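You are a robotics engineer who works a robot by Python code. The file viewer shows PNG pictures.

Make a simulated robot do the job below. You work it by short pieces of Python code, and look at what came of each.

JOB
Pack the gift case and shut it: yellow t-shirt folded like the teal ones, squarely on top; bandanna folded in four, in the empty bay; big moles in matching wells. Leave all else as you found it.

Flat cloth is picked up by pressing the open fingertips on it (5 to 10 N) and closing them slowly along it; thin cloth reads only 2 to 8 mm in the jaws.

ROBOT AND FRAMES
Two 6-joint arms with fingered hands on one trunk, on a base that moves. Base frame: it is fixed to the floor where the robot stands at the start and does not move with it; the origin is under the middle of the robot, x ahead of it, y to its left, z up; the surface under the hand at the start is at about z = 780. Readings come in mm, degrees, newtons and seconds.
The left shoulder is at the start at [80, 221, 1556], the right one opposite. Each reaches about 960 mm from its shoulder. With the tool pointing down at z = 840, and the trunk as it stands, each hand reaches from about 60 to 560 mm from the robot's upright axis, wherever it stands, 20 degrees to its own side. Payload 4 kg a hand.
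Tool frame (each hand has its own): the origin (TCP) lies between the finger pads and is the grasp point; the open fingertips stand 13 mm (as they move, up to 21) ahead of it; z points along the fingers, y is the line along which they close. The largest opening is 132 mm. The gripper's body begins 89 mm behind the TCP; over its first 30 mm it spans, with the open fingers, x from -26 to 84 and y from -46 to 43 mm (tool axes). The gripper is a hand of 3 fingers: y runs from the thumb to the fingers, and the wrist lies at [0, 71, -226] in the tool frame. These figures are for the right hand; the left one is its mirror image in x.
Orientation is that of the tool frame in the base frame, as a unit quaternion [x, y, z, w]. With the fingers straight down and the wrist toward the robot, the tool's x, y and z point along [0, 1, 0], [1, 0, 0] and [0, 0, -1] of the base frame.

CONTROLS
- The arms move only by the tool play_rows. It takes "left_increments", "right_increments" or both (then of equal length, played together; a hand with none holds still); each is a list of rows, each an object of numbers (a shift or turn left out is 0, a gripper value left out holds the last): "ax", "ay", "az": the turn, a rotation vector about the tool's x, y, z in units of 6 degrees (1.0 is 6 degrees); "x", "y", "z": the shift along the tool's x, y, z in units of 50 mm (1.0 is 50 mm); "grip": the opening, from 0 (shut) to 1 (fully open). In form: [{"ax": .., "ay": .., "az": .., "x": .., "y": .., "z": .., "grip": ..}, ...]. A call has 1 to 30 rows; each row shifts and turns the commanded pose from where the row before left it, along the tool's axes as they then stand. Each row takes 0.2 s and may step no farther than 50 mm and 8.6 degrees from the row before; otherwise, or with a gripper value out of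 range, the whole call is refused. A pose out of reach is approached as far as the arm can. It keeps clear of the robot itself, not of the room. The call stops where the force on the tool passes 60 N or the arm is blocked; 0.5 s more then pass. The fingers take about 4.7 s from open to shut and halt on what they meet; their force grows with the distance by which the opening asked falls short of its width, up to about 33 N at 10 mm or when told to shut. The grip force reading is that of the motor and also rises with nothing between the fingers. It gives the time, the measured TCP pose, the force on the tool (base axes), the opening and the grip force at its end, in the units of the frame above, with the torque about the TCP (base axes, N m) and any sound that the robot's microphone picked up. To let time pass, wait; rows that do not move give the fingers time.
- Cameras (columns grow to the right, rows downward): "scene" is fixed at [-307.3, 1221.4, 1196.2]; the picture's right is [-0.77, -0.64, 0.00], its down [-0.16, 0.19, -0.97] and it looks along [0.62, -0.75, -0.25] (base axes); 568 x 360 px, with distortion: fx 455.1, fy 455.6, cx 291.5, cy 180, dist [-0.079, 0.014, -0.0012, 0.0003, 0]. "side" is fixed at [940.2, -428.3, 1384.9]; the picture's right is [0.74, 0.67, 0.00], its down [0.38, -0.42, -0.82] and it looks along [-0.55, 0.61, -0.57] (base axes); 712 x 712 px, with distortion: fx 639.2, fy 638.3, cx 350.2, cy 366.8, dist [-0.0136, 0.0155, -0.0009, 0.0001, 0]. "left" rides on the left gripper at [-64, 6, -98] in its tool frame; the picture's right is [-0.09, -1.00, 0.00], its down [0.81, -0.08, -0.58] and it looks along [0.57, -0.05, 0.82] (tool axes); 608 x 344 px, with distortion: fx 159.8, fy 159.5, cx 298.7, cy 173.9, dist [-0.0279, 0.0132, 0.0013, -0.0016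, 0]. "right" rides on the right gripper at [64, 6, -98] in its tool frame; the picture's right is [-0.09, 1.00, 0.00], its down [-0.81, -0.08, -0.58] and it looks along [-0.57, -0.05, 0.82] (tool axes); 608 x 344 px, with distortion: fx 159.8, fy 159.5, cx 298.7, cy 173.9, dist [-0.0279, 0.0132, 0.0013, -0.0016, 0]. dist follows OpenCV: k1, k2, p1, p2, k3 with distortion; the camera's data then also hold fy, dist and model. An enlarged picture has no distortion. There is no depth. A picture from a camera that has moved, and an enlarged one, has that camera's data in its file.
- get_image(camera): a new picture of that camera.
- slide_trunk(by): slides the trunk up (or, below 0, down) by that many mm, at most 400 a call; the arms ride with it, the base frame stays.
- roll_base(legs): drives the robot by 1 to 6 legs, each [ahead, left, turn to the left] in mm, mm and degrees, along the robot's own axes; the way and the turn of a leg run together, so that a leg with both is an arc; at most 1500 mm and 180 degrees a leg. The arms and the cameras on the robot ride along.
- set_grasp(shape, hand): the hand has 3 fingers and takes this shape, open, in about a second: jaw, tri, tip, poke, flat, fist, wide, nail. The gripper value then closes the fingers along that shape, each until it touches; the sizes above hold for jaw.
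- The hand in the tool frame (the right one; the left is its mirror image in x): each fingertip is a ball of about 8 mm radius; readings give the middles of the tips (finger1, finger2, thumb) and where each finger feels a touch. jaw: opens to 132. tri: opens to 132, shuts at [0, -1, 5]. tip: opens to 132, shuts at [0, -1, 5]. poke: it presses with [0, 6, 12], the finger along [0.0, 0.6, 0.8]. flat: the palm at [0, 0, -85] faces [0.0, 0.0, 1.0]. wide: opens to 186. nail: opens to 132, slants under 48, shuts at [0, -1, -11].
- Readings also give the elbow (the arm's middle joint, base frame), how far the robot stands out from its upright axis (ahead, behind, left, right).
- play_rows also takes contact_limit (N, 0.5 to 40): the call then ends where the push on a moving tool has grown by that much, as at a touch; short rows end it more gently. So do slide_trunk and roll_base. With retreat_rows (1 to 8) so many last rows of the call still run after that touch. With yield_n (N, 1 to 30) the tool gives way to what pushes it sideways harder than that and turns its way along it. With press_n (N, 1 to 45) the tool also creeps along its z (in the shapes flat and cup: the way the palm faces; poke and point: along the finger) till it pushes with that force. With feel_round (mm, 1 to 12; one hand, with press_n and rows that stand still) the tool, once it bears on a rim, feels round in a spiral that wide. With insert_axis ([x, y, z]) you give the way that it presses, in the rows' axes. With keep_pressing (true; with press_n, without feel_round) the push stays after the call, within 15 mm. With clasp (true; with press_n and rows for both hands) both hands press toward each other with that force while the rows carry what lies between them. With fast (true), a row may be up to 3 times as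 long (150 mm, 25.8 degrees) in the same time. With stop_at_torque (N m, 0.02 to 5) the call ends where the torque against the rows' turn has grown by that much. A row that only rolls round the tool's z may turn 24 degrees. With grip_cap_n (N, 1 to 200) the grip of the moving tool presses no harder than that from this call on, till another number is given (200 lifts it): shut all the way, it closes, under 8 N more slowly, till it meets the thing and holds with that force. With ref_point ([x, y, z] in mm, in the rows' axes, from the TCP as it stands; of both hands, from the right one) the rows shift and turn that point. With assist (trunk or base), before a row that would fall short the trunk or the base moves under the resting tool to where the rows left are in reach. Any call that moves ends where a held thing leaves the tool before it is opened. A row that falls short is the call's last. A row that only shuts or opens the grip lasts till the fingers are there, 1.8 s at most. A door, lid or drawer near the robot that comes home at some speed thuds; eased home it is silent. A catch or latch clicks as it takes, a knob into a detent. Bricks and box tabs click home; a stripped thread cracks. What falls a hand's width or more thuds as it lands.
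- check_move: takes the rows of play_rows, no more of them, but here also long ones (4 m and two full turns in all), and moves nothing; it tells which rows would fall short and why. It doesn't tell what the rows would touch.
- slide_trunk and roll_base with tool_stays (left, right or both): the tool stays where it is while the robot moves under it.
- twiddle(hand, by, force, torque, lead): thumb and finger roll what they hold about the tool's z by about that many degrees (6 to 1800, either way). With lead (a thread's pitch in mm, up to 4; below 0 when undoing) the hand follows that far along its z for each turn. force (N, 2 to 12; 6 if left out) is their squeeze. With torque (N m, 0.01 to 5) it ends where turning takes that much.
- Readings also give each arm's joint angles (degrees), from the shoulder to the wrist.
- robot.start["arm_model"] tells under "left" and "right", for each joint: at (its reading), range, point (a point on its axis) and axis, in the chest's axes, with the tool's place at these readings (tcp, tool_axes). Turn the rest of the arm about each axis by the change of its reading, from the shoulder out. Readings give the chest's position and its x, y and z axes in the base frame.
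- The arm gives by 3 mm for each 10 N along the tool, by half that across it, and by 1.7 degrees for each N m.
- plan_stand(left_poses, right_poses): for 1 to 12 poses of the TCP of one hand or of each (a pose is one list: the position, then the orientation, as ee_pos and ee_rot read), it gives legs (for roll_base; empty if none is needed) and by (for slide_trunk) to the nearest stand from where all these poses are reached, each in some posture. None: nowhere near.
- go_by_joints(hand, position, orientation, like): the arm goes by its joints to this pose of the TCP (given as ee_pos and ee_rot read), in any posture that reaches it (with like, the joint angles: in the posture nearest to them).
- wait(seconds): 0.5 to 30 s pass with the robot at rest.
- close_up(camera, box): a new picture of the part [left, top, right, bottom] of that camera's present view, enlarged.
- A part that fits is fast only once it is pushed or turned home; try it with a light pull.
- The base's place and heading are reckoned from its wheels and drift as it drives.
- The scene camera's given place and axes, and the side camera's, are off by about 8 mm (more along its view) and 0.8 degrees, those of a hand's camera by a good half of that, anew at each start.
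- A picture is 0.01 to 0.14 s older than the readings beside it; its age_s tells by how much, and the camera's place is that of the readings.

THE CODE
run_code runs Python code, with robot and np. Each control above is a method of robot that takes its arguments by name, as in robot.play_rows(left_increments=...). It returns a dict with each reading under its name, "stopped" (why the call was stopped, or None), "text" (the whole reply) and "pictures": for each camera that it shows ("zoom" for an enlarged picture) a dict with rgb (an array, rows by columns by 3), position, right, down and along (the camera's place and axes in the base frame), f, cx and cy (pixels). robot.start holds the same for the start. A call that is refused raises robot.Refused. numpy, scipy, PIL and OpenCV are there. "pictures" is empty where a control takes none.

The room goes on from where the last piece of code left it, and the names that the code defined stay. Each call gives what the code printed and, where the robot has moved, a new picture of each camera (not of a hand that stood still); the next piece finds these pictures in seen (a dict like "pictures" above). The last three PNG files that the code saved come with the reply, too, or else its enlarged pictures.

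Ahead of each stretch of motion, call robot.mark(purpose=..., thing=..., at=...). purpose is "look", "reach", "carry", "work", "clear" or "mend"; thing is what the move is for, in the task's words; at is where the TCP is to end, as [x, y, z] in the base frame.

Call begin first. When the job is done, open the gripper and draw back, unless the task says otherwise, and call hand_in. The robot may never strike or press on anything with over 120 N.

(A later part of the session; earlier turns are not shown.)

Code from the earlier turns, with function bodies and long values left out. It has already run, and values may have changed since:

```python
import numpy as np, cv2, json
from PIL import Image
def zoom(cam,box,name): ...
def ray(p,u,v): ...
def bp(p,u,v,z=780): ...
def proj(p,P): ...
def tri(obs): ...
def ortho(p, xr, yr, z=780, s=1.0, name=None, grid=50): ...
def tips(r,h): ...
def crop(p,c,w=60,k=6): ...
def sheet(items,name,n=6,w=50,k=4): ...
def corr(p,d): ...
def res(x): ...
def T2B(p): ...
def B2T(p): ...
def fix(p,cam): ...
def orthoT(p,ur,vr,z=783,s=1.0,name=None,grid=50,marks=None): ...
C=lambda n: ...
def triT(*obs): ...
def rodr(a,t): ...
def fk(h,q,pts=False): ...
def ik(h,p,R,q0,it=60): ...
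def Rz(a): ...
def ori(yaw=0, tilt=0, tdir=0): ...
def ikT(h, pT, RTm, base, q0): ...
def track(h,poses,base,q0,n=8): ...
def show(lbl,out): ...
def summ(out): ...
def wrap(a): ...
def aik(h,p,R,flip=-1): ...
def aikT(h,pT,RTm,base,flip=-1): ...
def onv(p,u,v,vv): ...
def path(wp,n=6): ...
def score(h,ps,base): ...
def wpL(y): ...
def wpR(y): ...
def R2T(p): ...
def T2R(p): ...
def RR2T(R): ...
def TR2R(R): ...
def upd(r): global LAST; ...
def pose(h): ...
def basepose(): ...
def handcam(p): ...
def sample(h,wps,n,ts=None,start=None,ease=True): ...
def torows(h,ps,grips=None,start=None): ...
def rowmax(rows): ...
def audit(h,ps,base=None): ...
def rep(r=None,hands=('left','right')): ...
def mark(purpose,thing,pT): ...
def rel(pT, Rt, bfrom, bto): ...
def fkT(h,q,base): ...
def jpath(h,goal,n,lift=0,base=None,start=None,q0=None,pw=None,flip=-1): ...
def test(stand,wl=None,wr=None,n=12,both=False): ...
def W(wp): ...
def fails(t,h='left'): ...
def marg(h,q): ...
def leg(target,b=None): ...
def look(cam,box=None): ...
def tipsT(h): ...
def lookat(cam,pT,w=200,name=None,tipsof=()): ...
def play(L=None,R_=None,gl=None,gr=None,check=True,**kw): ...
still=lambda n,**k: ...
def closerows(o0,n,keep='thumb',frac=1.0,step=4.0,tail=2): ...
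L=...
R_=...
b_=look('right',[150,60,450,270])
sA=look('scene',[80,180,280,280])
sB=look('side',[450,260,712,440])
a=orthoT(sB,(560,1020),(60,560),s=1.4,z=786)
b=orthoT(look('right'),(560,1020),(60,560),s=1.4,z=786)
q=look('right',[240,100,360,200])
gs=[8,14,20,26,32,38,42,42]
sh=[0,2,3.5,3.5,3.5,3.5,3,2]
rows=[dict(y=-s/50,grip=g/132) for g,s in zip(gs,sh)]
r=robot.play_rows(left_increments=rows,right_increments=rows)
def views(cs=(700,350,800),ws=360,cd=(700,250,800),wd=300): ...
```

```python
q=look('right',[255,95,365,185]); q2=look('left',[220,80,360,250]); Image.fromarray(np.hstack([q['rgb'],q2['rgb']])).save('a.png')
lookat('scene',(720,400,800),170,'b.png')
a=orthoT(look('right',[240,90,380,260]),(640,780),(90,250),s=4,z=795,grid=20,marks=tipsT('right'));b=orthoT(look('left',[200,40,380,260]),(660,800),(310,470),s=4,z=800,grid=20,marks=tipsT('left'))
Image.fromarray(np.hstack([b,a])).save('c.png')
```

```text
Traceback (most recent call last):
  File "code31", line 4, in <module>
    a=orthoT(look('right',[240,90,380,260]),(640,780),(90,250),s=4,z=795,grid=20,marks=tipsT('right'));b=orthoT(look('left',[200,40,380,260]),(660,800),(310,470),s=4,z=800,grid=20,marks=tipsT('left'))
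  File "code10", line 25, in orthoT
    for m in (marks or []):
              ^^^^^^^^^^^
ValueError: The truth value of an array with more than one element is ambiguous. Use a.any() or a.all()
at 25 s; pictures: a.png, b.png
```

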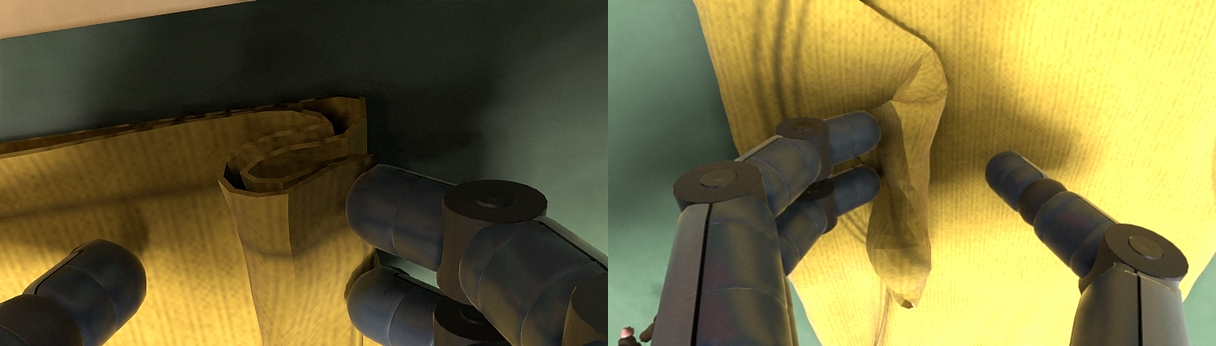

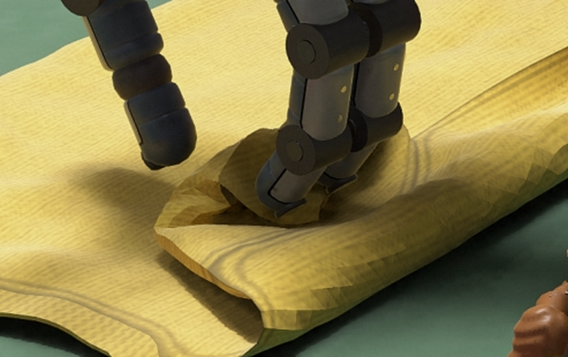

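```python
mark('work','yellow t-shirt',(830,392,806))
L=sample('left',[((790,394,808),ori(174)),((832,391,805),ori(174))],14,ease=False)
R_=sample('right',[((715,136,807),ori(178)),((745,136,806.5),ori(178)),((778,136,804),ori(178))],14,ts=[.14,.55,1],ease=False)
play(L,R_)
views((720,350,800),360,(720,250,800),300)
```

```text
t 28.8 stopped None {}
left T [832.4 390.5 804.6] y [-0.99  0.11  0.  ] z [-0.  0. -1.] F [-0.2, -0.1, 0.1] open 42.0 gf 0.1 tips [[-11.8, 28.8, 5.2], [11.8, 29.0, 5.3], [-0.3, -31.1, 4.2]] {}
right T [778.2 136.4 803.8] y [-1.    0.04  0.  ] z [-0.  0. -1.] F [-1.0, -0.4, -0.8] open 40.6 gf 0.0 tips [[12.2, 29.2, 6.2], [-11.5, 28.7, 4.8], [-0.7, -29.5, 3.5]] {}
["left joints allow a turn about the tool's z of: [100.0, -10.0]", "right joints allow a turn about the tool's z of: [320.0, -20.0]"]
at 29 s; pictures: scene, right, left, side, a.png, b.png, c.png
```

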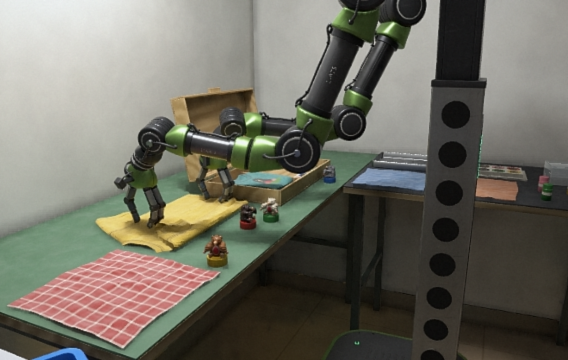

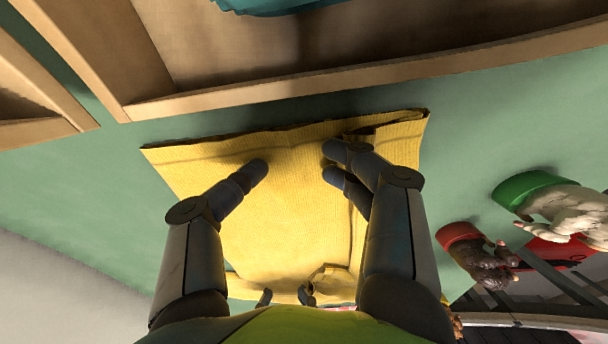

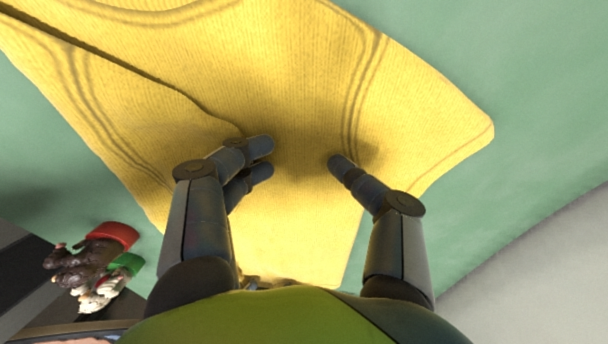

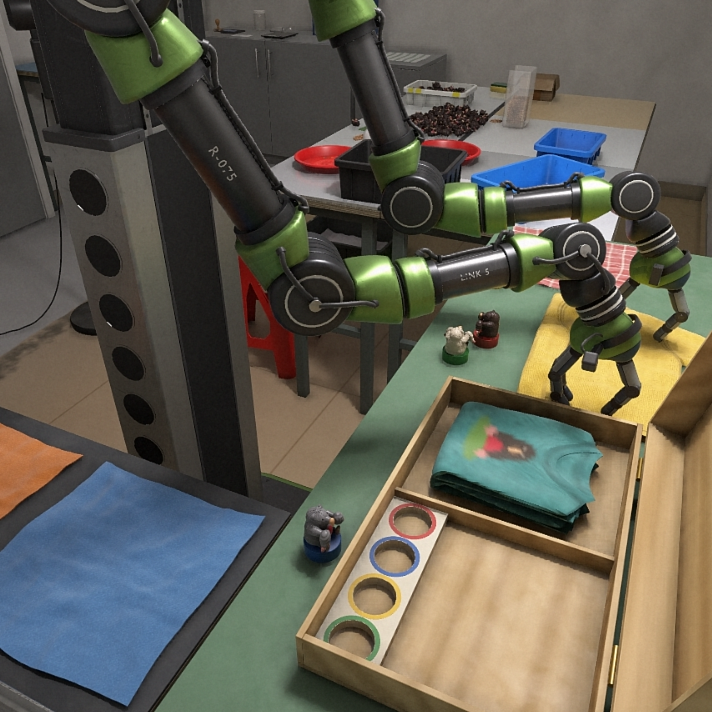

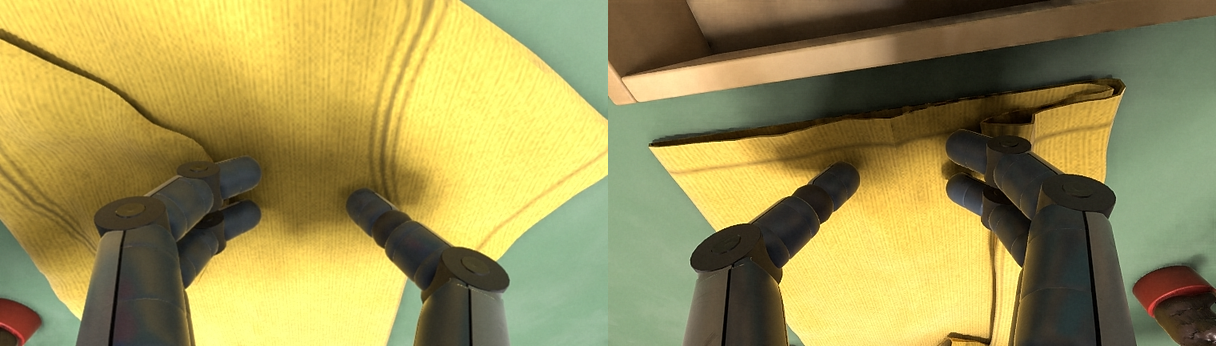

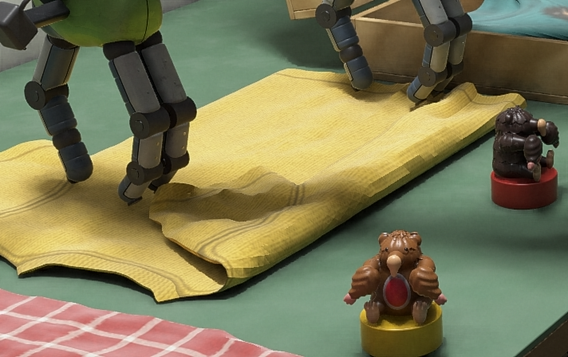

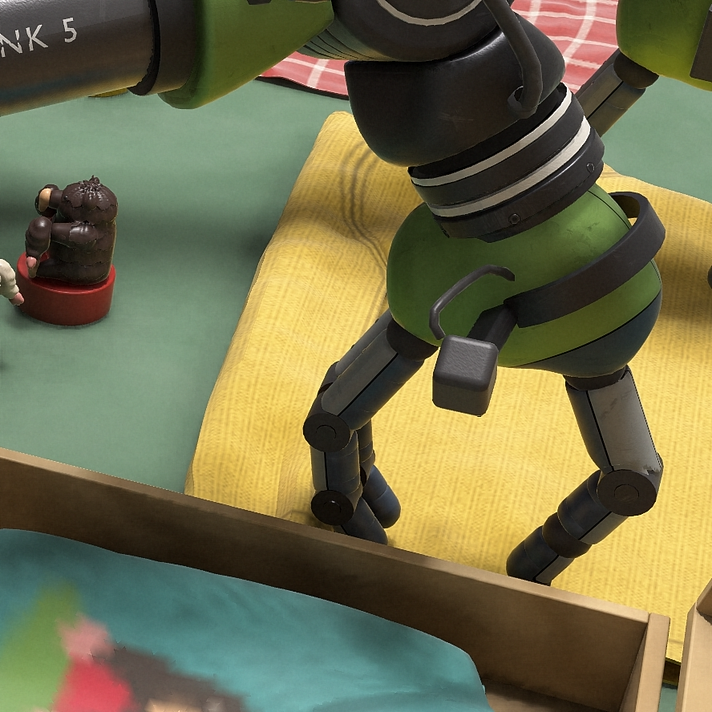

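```python
mark('reach','yellow t-shirt',(955,390,850))
L=sample('left',[((870,391,838),ori(173)),((953,390,850),ori(172))],9,ts=[.4,1])
R_=sample('right',[((812,148,838),ori(172)),((872,162,850),ori(165))],9,ts=[.4,1])
audit('left',L);audit('right',R_)
play(L,R_,gl=30,gr=28)
sA=look('scene',[80,180,280,280]); Image.fromarray(sA['rgb']).save('b.png')
a=orthoT(look('left'),(640,1020),(60,540),s=1.5,z=788); b=orthoT(look('right'),(640,1020),(60,540),s=1.5,z=788)
Image.fromarray(np.hstack([a,b])).save('o1.png')
lookat('side',(740,300,800),280,'c.png');
```

```text
left margin 15.3 maxstep [0. 3. 5. 0. 2. 0.] end q [ 13.  36.  60.  15. -58. 156.]
right margin 27.5 maxstep [0. 3. 4. 1. 1. 2.] end q [ -35.   40.   53.  -32.  -67. -124.]
t 31.2 stopped None {}
left T [952.5 391.2 849.8] y [-0.99  0.13  0.  ] z [-0.   -0.01 -1.  ] F [-0.5, -0.1, -0.2] open 28.7 gf 0.2 tips [[-11.4, 22.2, 4.2], [12.3, 23.7, 5.6], [0.8, -24.0, 4.5]] {}
right T [872.6 162.5 850.5] y [-0.97  0.25  0.  ] z [-0. -0. -1.] F [-1.1, -0.2, -0.5] open 27.3 gf 0.1 tips [[12.8, 21.5, 5.4], [-12.3, 21.8, 4.7], [-0.7, -22.8, 4.2]] {}
["left joints allow a turn about the tool's z of: [70.0, -10.0]", "right joints allow a turn about the tool's z of: [40.0, -40.0]"]
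at 31 s; pictures: scene, right, left, side, b.png, o1.png, c.png
```

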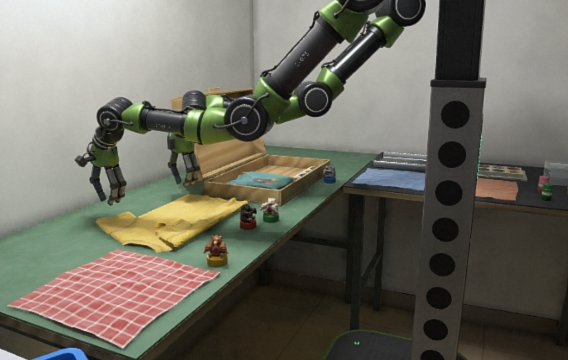

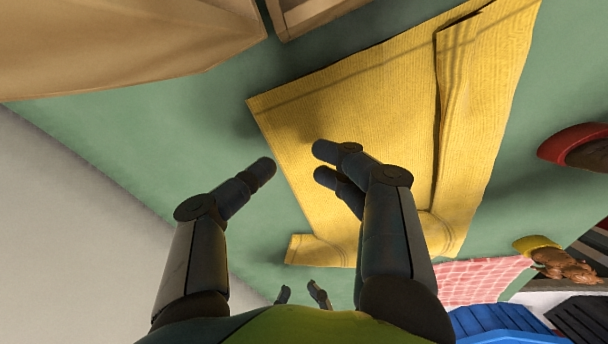

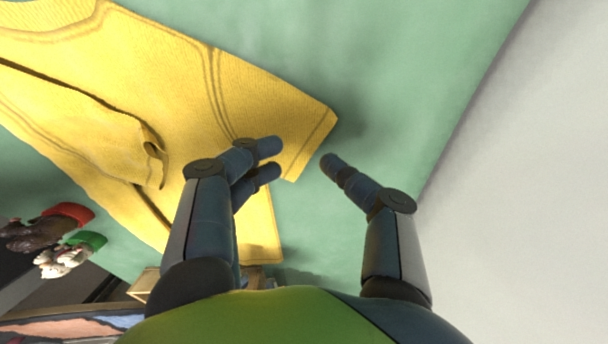

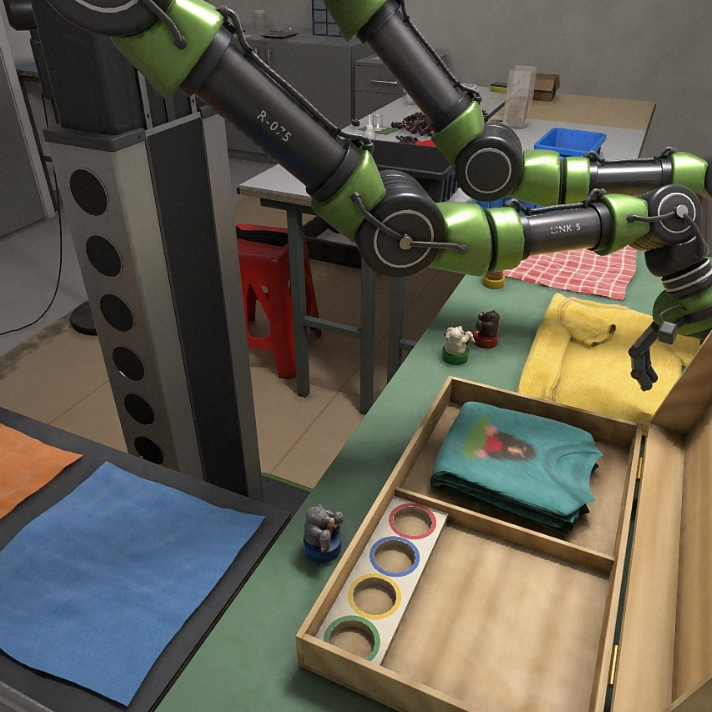

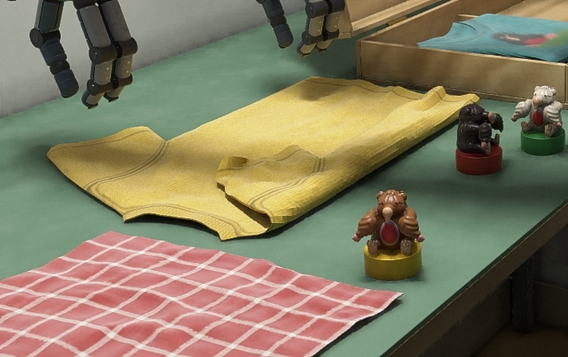

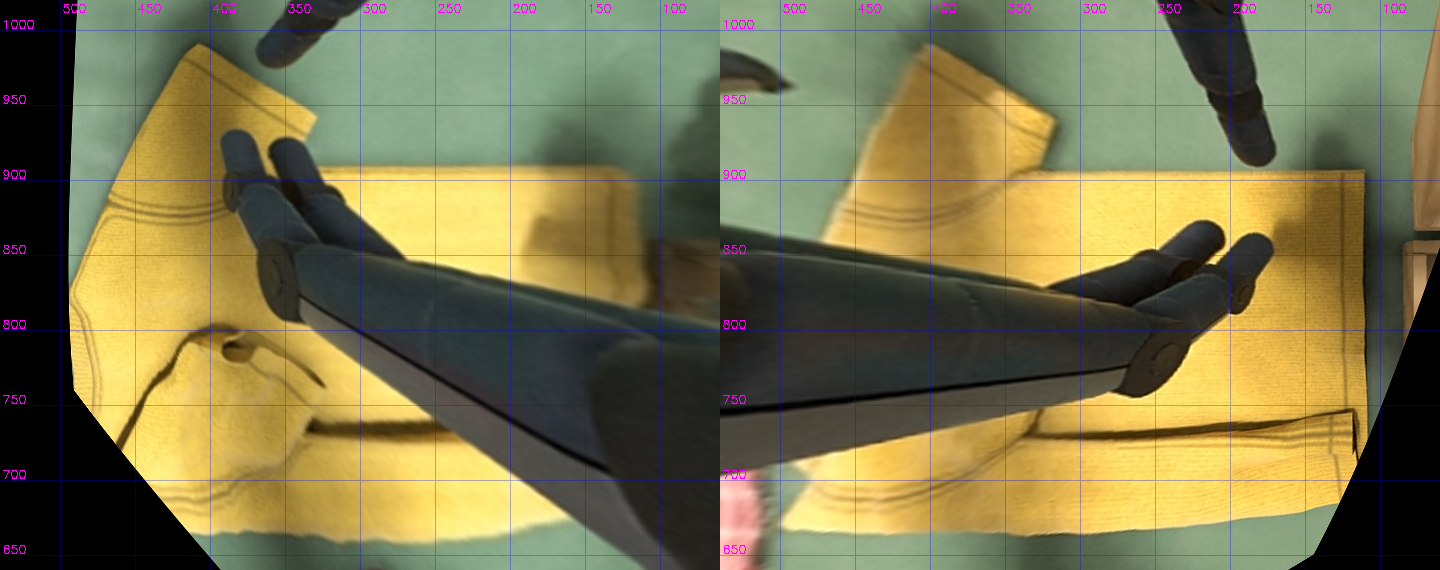

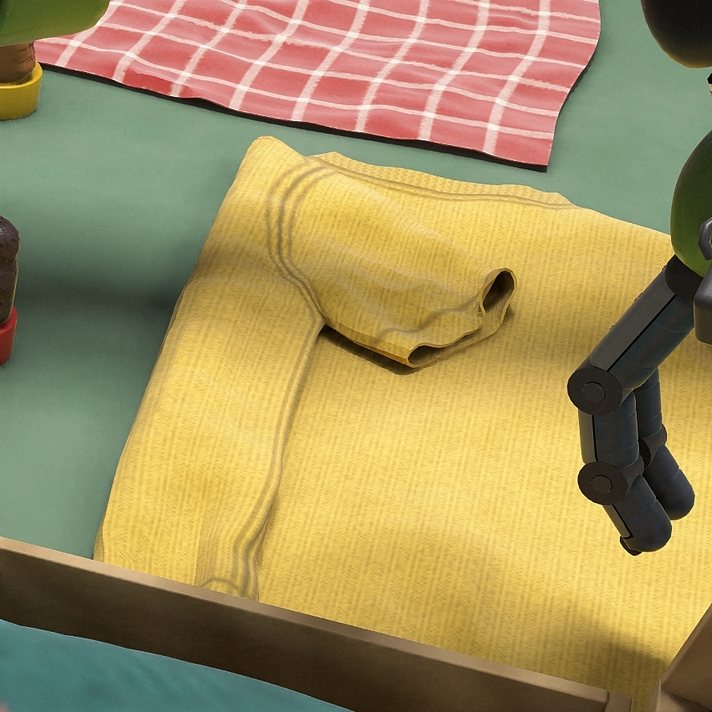

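```python
mark('reach','yellow t-shirt',(957,393,796))
L=sample('left',[((956,393,825),ori(172)),((957,393,799),ori(172))],6,ts=[.5,1]); R_=sample('right',[((882,168,828),ori(163)),((883,168,799),ori(163))],6,ts=[.5,1])
play(L,R_)
mark('work','yellow t-shirt',(944,395,793))
r=robot.play_rows(left_increments=still(4),right_increments=still(4),press_n=6); rep(r)
a=look('left',[200,90,400,230]); b_=look('right',[200,90,400,230])
Image.fromarray(np.hstack([a['rgb'],b_['rgb']])).save('a.png')
```

```text
t 33.6 stopped None {}
left T [957.5 392.7 799.7] y [-0.99  0.14 -0.  ] z [ 0.  0. -1.] F [0.0, -0.4, 0.3] open 28.7 gf 0.2 tips [[-11.4, 22.2, 4.2], [12.3, 23.7, 5.6], [0.8, -24.0, 4.5]] {}
right T [883.4 168.2 798.8] y [-0.96  0.29 -0.  ] z [ 0. -0. -1.] F [-0.2, -0.1, -0.4] open 27.3 gf 0.1 tips [[12.8, 21.5, 5.4], [-12.3, 21.8, 4.7], [-0.7, -22.8, 4.2]] {}
["left joints allow a turn about the tool's z of: [40.0, -10.0]", "right joints allow a turn about the tool's z of: [10.0, -40.0]"]
t 35.1 stopped None {}
left T [957.8 392.5 795.6] y [-0.99  0.14 -0.  ] z [ 0.  0. -1.] F [-0.9, -0.6, 5.7] open 30.8 gf 0.2 tips [[-12.3, 23.4, 4.9], [12.3, 23.7, 5.6], [0.0, -23.7, 4.1]] {}
right T [883.4 168.7 796. ] y [-0.96  0.29 -0.  ] z [ 0.  0. -1.] F [-1.7, -0.3, 7.1] open 27.6 gf 0.0 tips [[12.0, 21.0, 5.0], [-12.3, 21.8, 4.7], [-0.7, -22.8, 4.2]] {}
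at 35 s; pictures: scene, right, left, side, a.png
```

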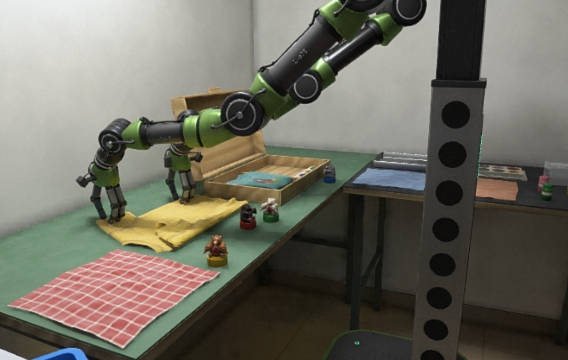

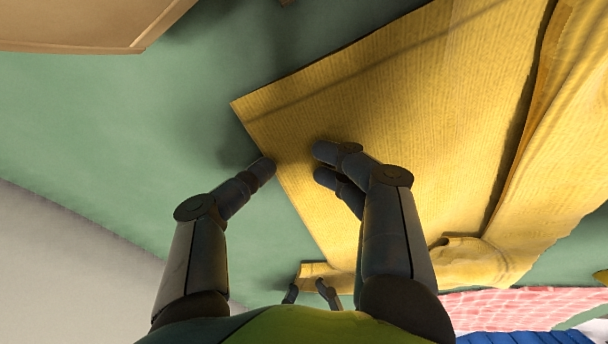

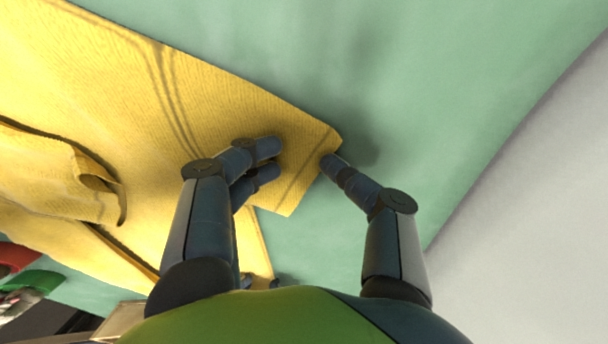

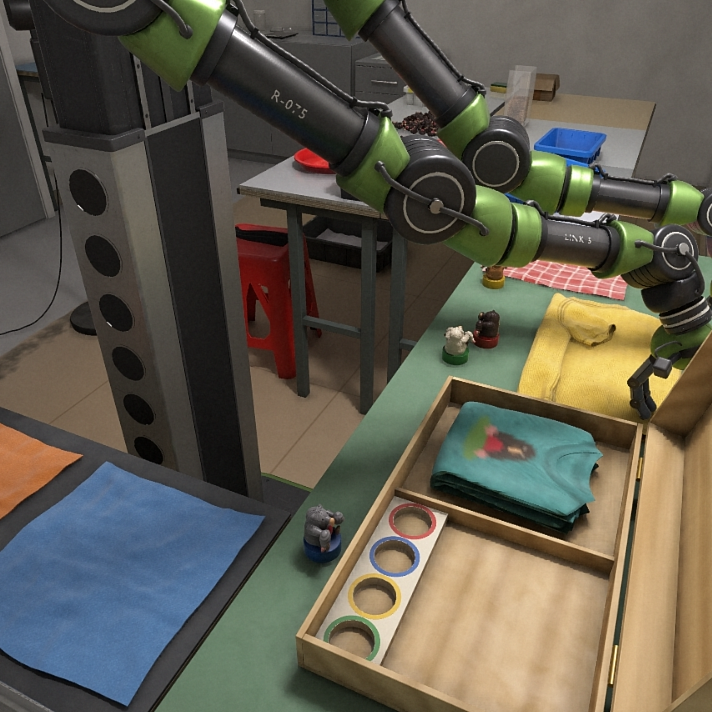

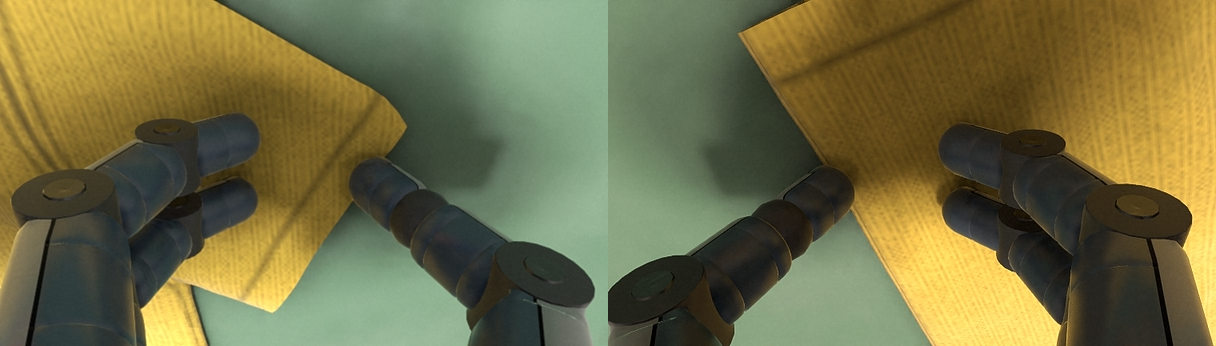

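```python
mark('work','yellow t-shirt',(942,395,793))
def closerows(o0,n,keep='thumb',shift=None,step=4.0,tail=2):
    gs=[];o=o0
    for i in range(n):
        o=max(0,o-step); o=0 if o<3 else o; gs.append(o)
    d=-np.diff([o0]+gs); d=np.r_[d[0]*1.5,d[1:]]; d=d/d.sum()*(shift if shift is not None else o0/2)*{'thumb':-1,'fingers':1,None:0}[keep]
    return [dict(y=float(s)/50,grip=g/132) for s,g in zip(d,gs)]+[dict(grip=0) for _ in range(tail)]
r=robot.play_rows(left_increments=closerows(30,8,'fingers',16),right_increments=closerows(28,8,'fingers',14.5),press_n=6); rep(r)
a=look('left',[200,90,400,230]); b_=look('right',[200,90,400,230])
Image.fromarray(np.hstack([a['rgb'],b_['rgb']])).save('a.png')
sA=look('scene',[80,180,280,280]); Image.fromarray(sA['rgb']).save('b.png')
a=orthoT(sA,(620,1020),(60,540),s=1.5,z=784); b=orthoT(look('side',[450,260,712,440]),(620,1020),(60,540),s=1.5,z=786)
Image.fromarray(np.hstack([a,b])).save('o1.png')
```

```text
t 37.4 stopped None {}
left T [943.  394.8 792.5] y [-0.99  0.14 -0.01] z [ 0.01  0.   -1.  ] F [1.8, 0.1, 6.4] open 10.5 gf 33.4 tips [[-11.8, 6.8, 3.5], [12.3, 6.7, 2.2], [-0.6, -4.3, -1.7]] {}
right T [870.6 172.7 791.9] y [-0.96  0.29 -0.01] z [ 0.01 -0.   -1.  ] F [1.6, 0.4, 5.6] open 6.3 gf 33.1 tips [[12.5, 2.4, 1.2], [-12.2, 2.1, 0.9], [0.1, 0.0, -1.6]] {}
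at 37 s; pictures: scene, right, left, side, a.png, b.png, o1.png
```

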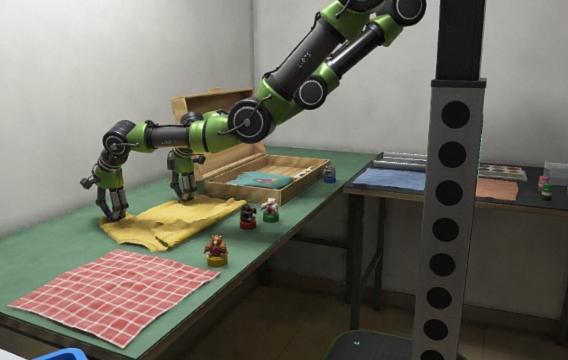

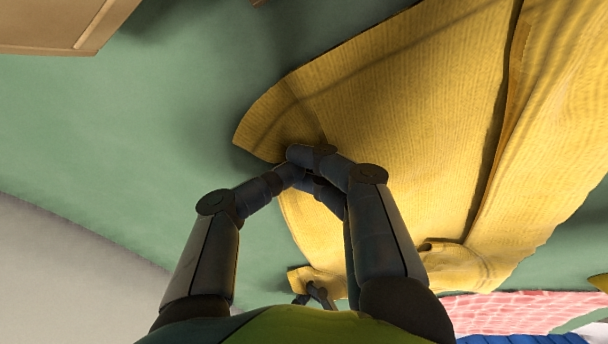

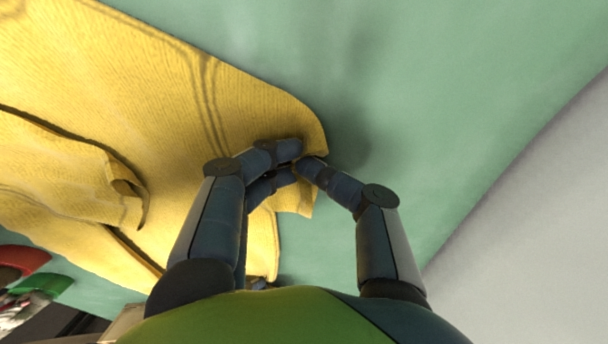

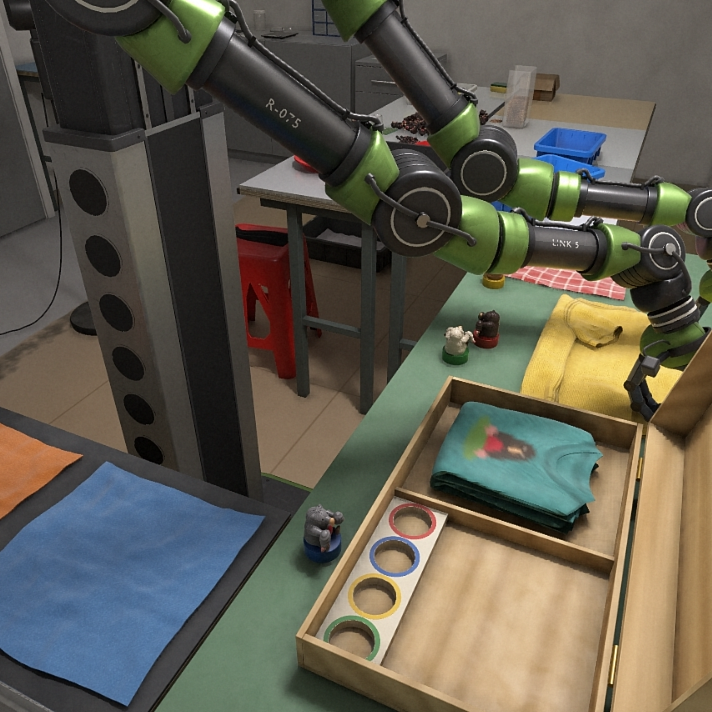

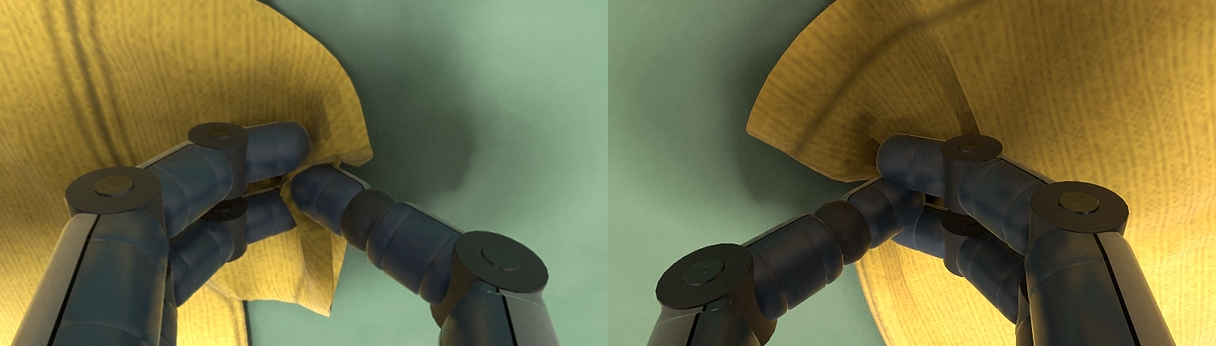

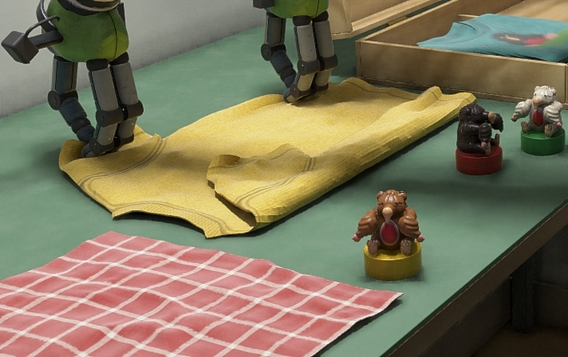

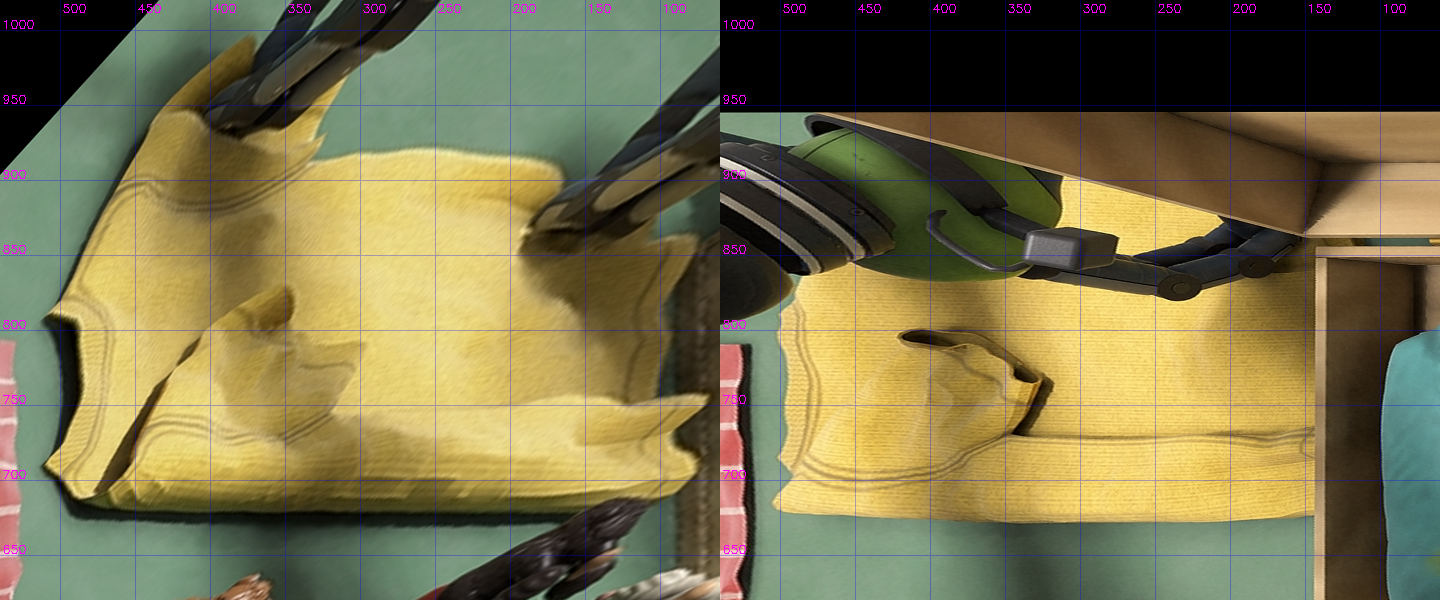

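```python
mark('work','yellow t-shirt',(772,395,822))
L=sample('left',[((928,395,835),ori(172,5)),((860,395,876),ori(172,20)),((797,395,850),ori(172,32)),((772,395,825),ori(172,35))],18)
R_=sample('right',[((869,172,810),ori(163,5)),((860,172,826),ori(165,20)),((848,172,825),ori(167,34)),((838,172,820),ori(168,40))],18)
audit('left',L);audit('right',R_)
play(L,R_)
views((800,300,800),360,(800,250,800),300)
```

```text
left margin 13.5 maxstep [1. 5. 8. 6. 4. 6.] end q [ 26. -11. 104.  58. -36. 114.]
right margin 11.1 maxstep [1. 3. 5. 5. 1. 4.] end q [-47.  19.  66. -81. -54. -83.]
t 41.4 stopped None {}
left T [770.7 395.2 822.7] y [-0.81  0.14 -0.56] z [ 0.57  0.   -0.82] F [-0.8, 0.7, -1.0] open 10.5 gf 33.2 tips [[-11.8, 6.8, 3.5], [12.3, 6.7, 2.2], [-0.6, -4.3, -1.7]] {}
right T [836.5 171.3 816.9] y [-0.75  0.21 -0.62] z [ 0.64  0.   -0.77] F [0.6, -0.1, 0.0] open 5.2 gf 33.5 tips [[12.5, 2.5, 0.7], [-11.8, 1.1, 0.9], [-0.3, -0.4, -2.1]] {}
["left joints allow a turn about the tool's z of: [320.0, -20.0]", "right joints allow a turn about the tool's z of: [290.0, -50.0]"]
at 42 s; pictures: scene, right, left, side, a.png, b.png, c.png
```

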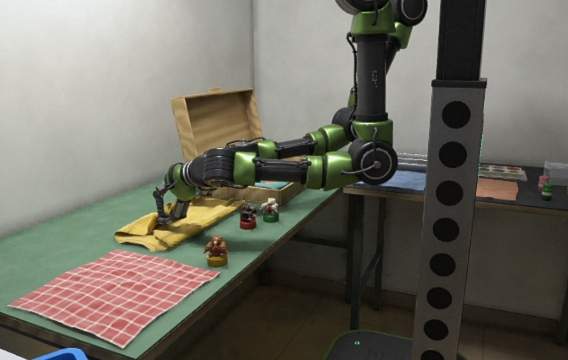

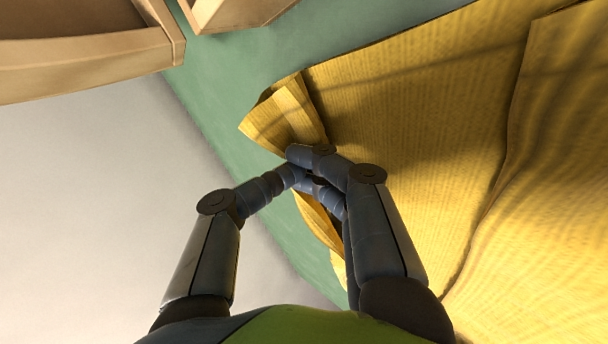

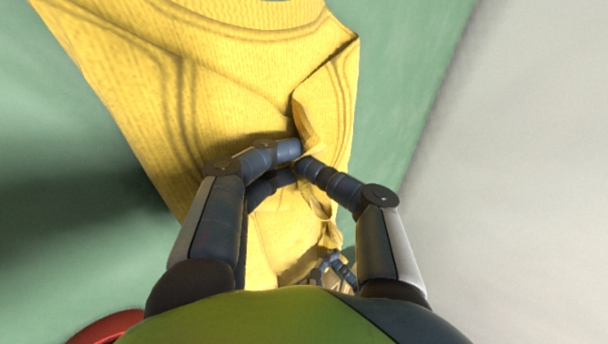

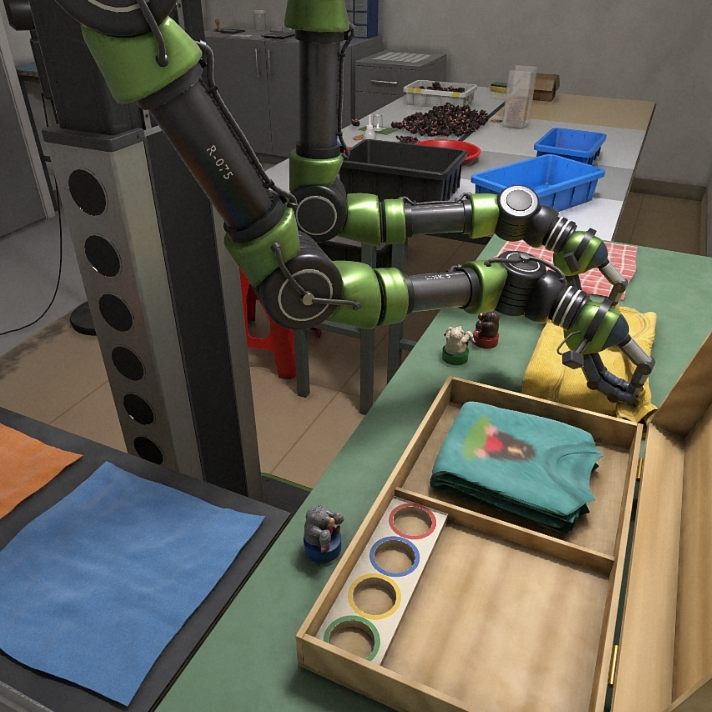

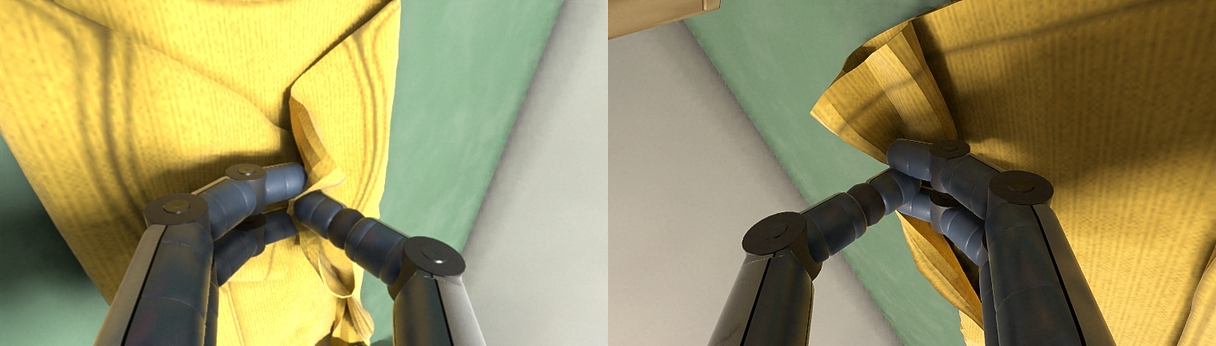

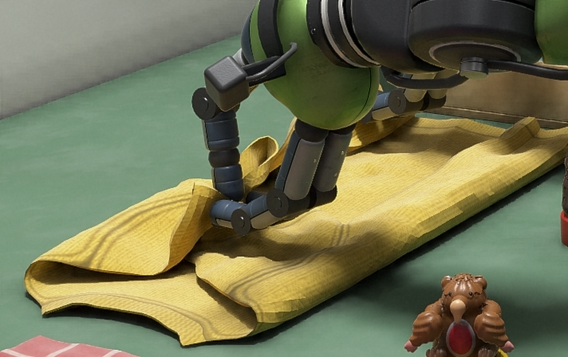

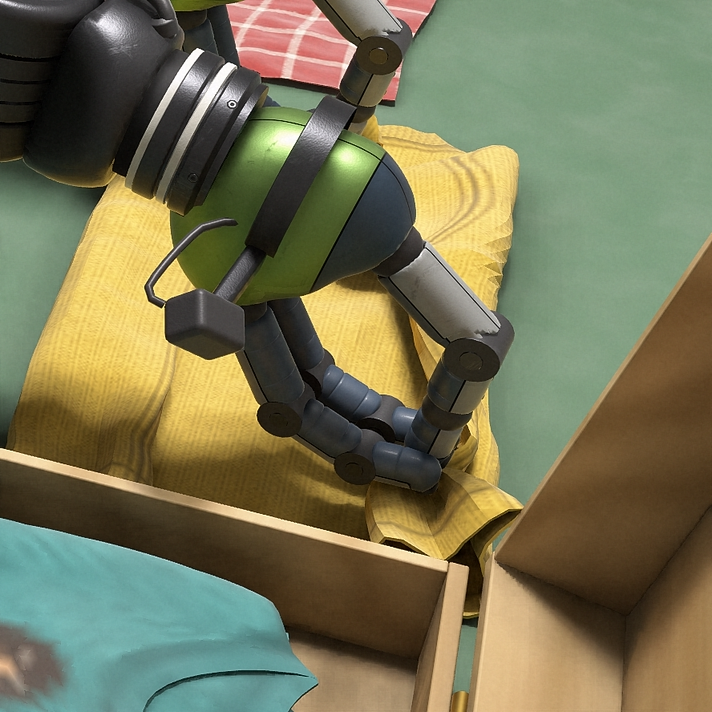

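```python
sA=look('scene',[90,180,270,280])
a=orthoT(sA,(640,940),(60,540),s=1.5,z=784); sB=look('side',[490,270,700,440]); b=orthoT(sB,(640,940),(60,540),s=1.5,z=788)
c=orthoT(look('left'),(640,940),(60,540),s=1.5,z=788); d=orthoT(look('right'),(640,940),(60,540),s=1.5,z=788)
Image.fromarray(np.vstack([np.hstack([a,b]),np.hstack([c,d])])).save('o1.png')
q=look('right',[210,50,370,200]); Image.fromarray(q['rgb']).save('a.png')
q2=lookat('side',(840,150,805),130,'c.png')
```

```text
at 46 s; pictures: o1.png, a.png, c.png
```

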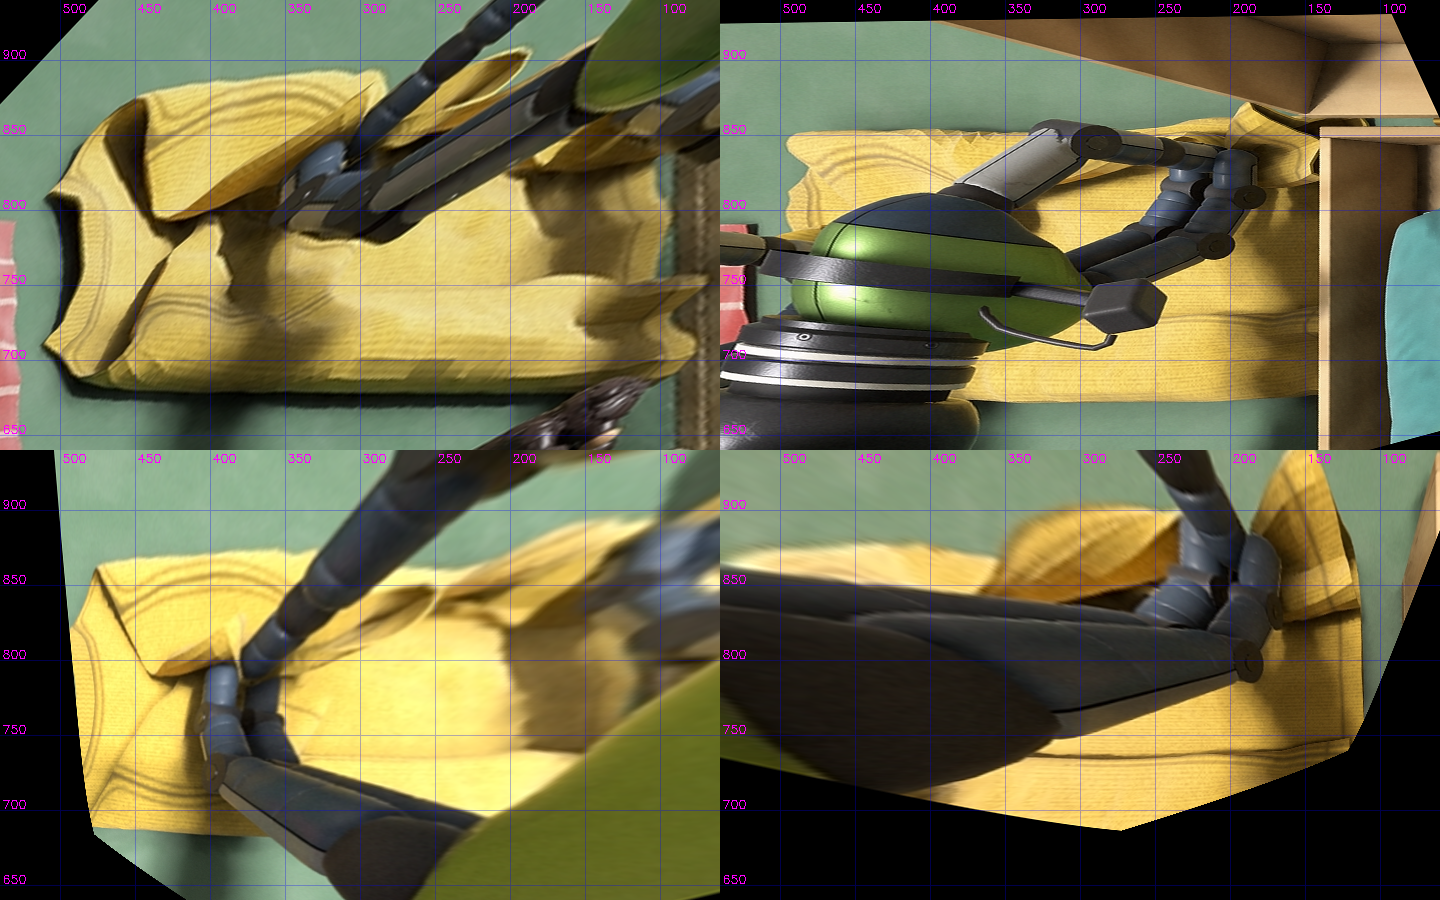

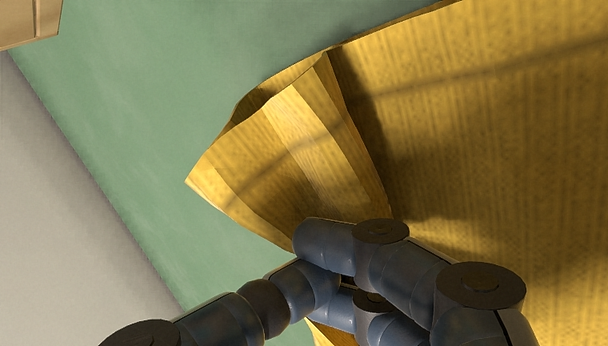

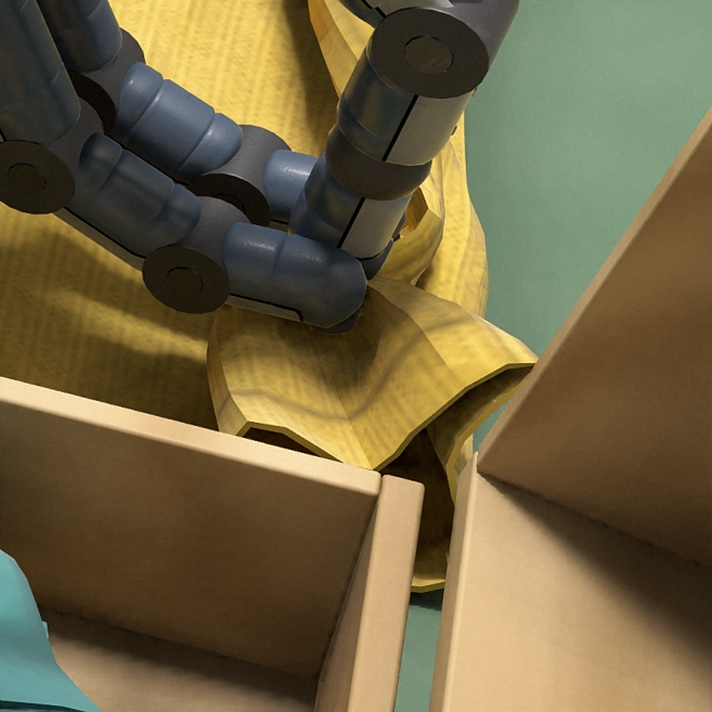

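```python
mark('work','yellow t-shirt',(748,395,820))
n1,n2=7,6
L=sample('left',[((759,395,820),ori(172,-4))],n1)+sample('left',[((745,396,824),ori(172,-14))],n2,start=(np.array([759,395,820.]),ori(172,-4)),ease=False)
R_=sample('right',[((829,170,810),ori(165,3))],n1)+sample('right',[((842,166,811),ori(163,-3))],n2,start=(np.array([829,170,810.]),ori(165,3)),ease=False)
audit('left',L);audit('right',R_)
play(L,R_,gl=[0]*n1+[8,14,20,24,24,24],gr=[0]*n1+[6,12,18,24,30,34])
views((800,300,800),360,(800,250,800),300)
```

```text
left margin 14.8 maxstep [1. 3. 2. 9. 7. 9.] end q [ 18.  11.  95.  13. -83. 156.]
right margin 24.3 maxstep [1. 3. 3. 8. 3. 7.] end q [ -37.   38.   49.  -32.  -67. -120.]
t 49.2 stopped None {}
left T [744.9 395.4 823.2] y [-0.96  0.14  0.24] z [-0.24 -0.   -0.97] F [0.6, -0.1, 0.5] open 24.1 gf 0.2 tips [[-11.1, 19.6, 4.9], [12.3, 20.2, 5.1], [0.3, -20.3, 4.7]] {}
right T [842.2 165.5 810.6] y [-0.95  0.29  0.05] z [-0.05 -0.01 -1.  ] F [-0.9, 0.2, -0.4] open 33.9 gf 0.0 tips [[12.4, 25.3, 4.5], [-11.7, 24.6, 4.7], [0.0, -25.5, 3.4]] {}
["left joints allow a turn about the tool's z of: [70.0, -10.0]", "right joints allow a turn about the tool's z of: [30.0, -40.0]"]
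at 49 s; pictures: scene, right, left, side, a.png, b.png, c.png
```

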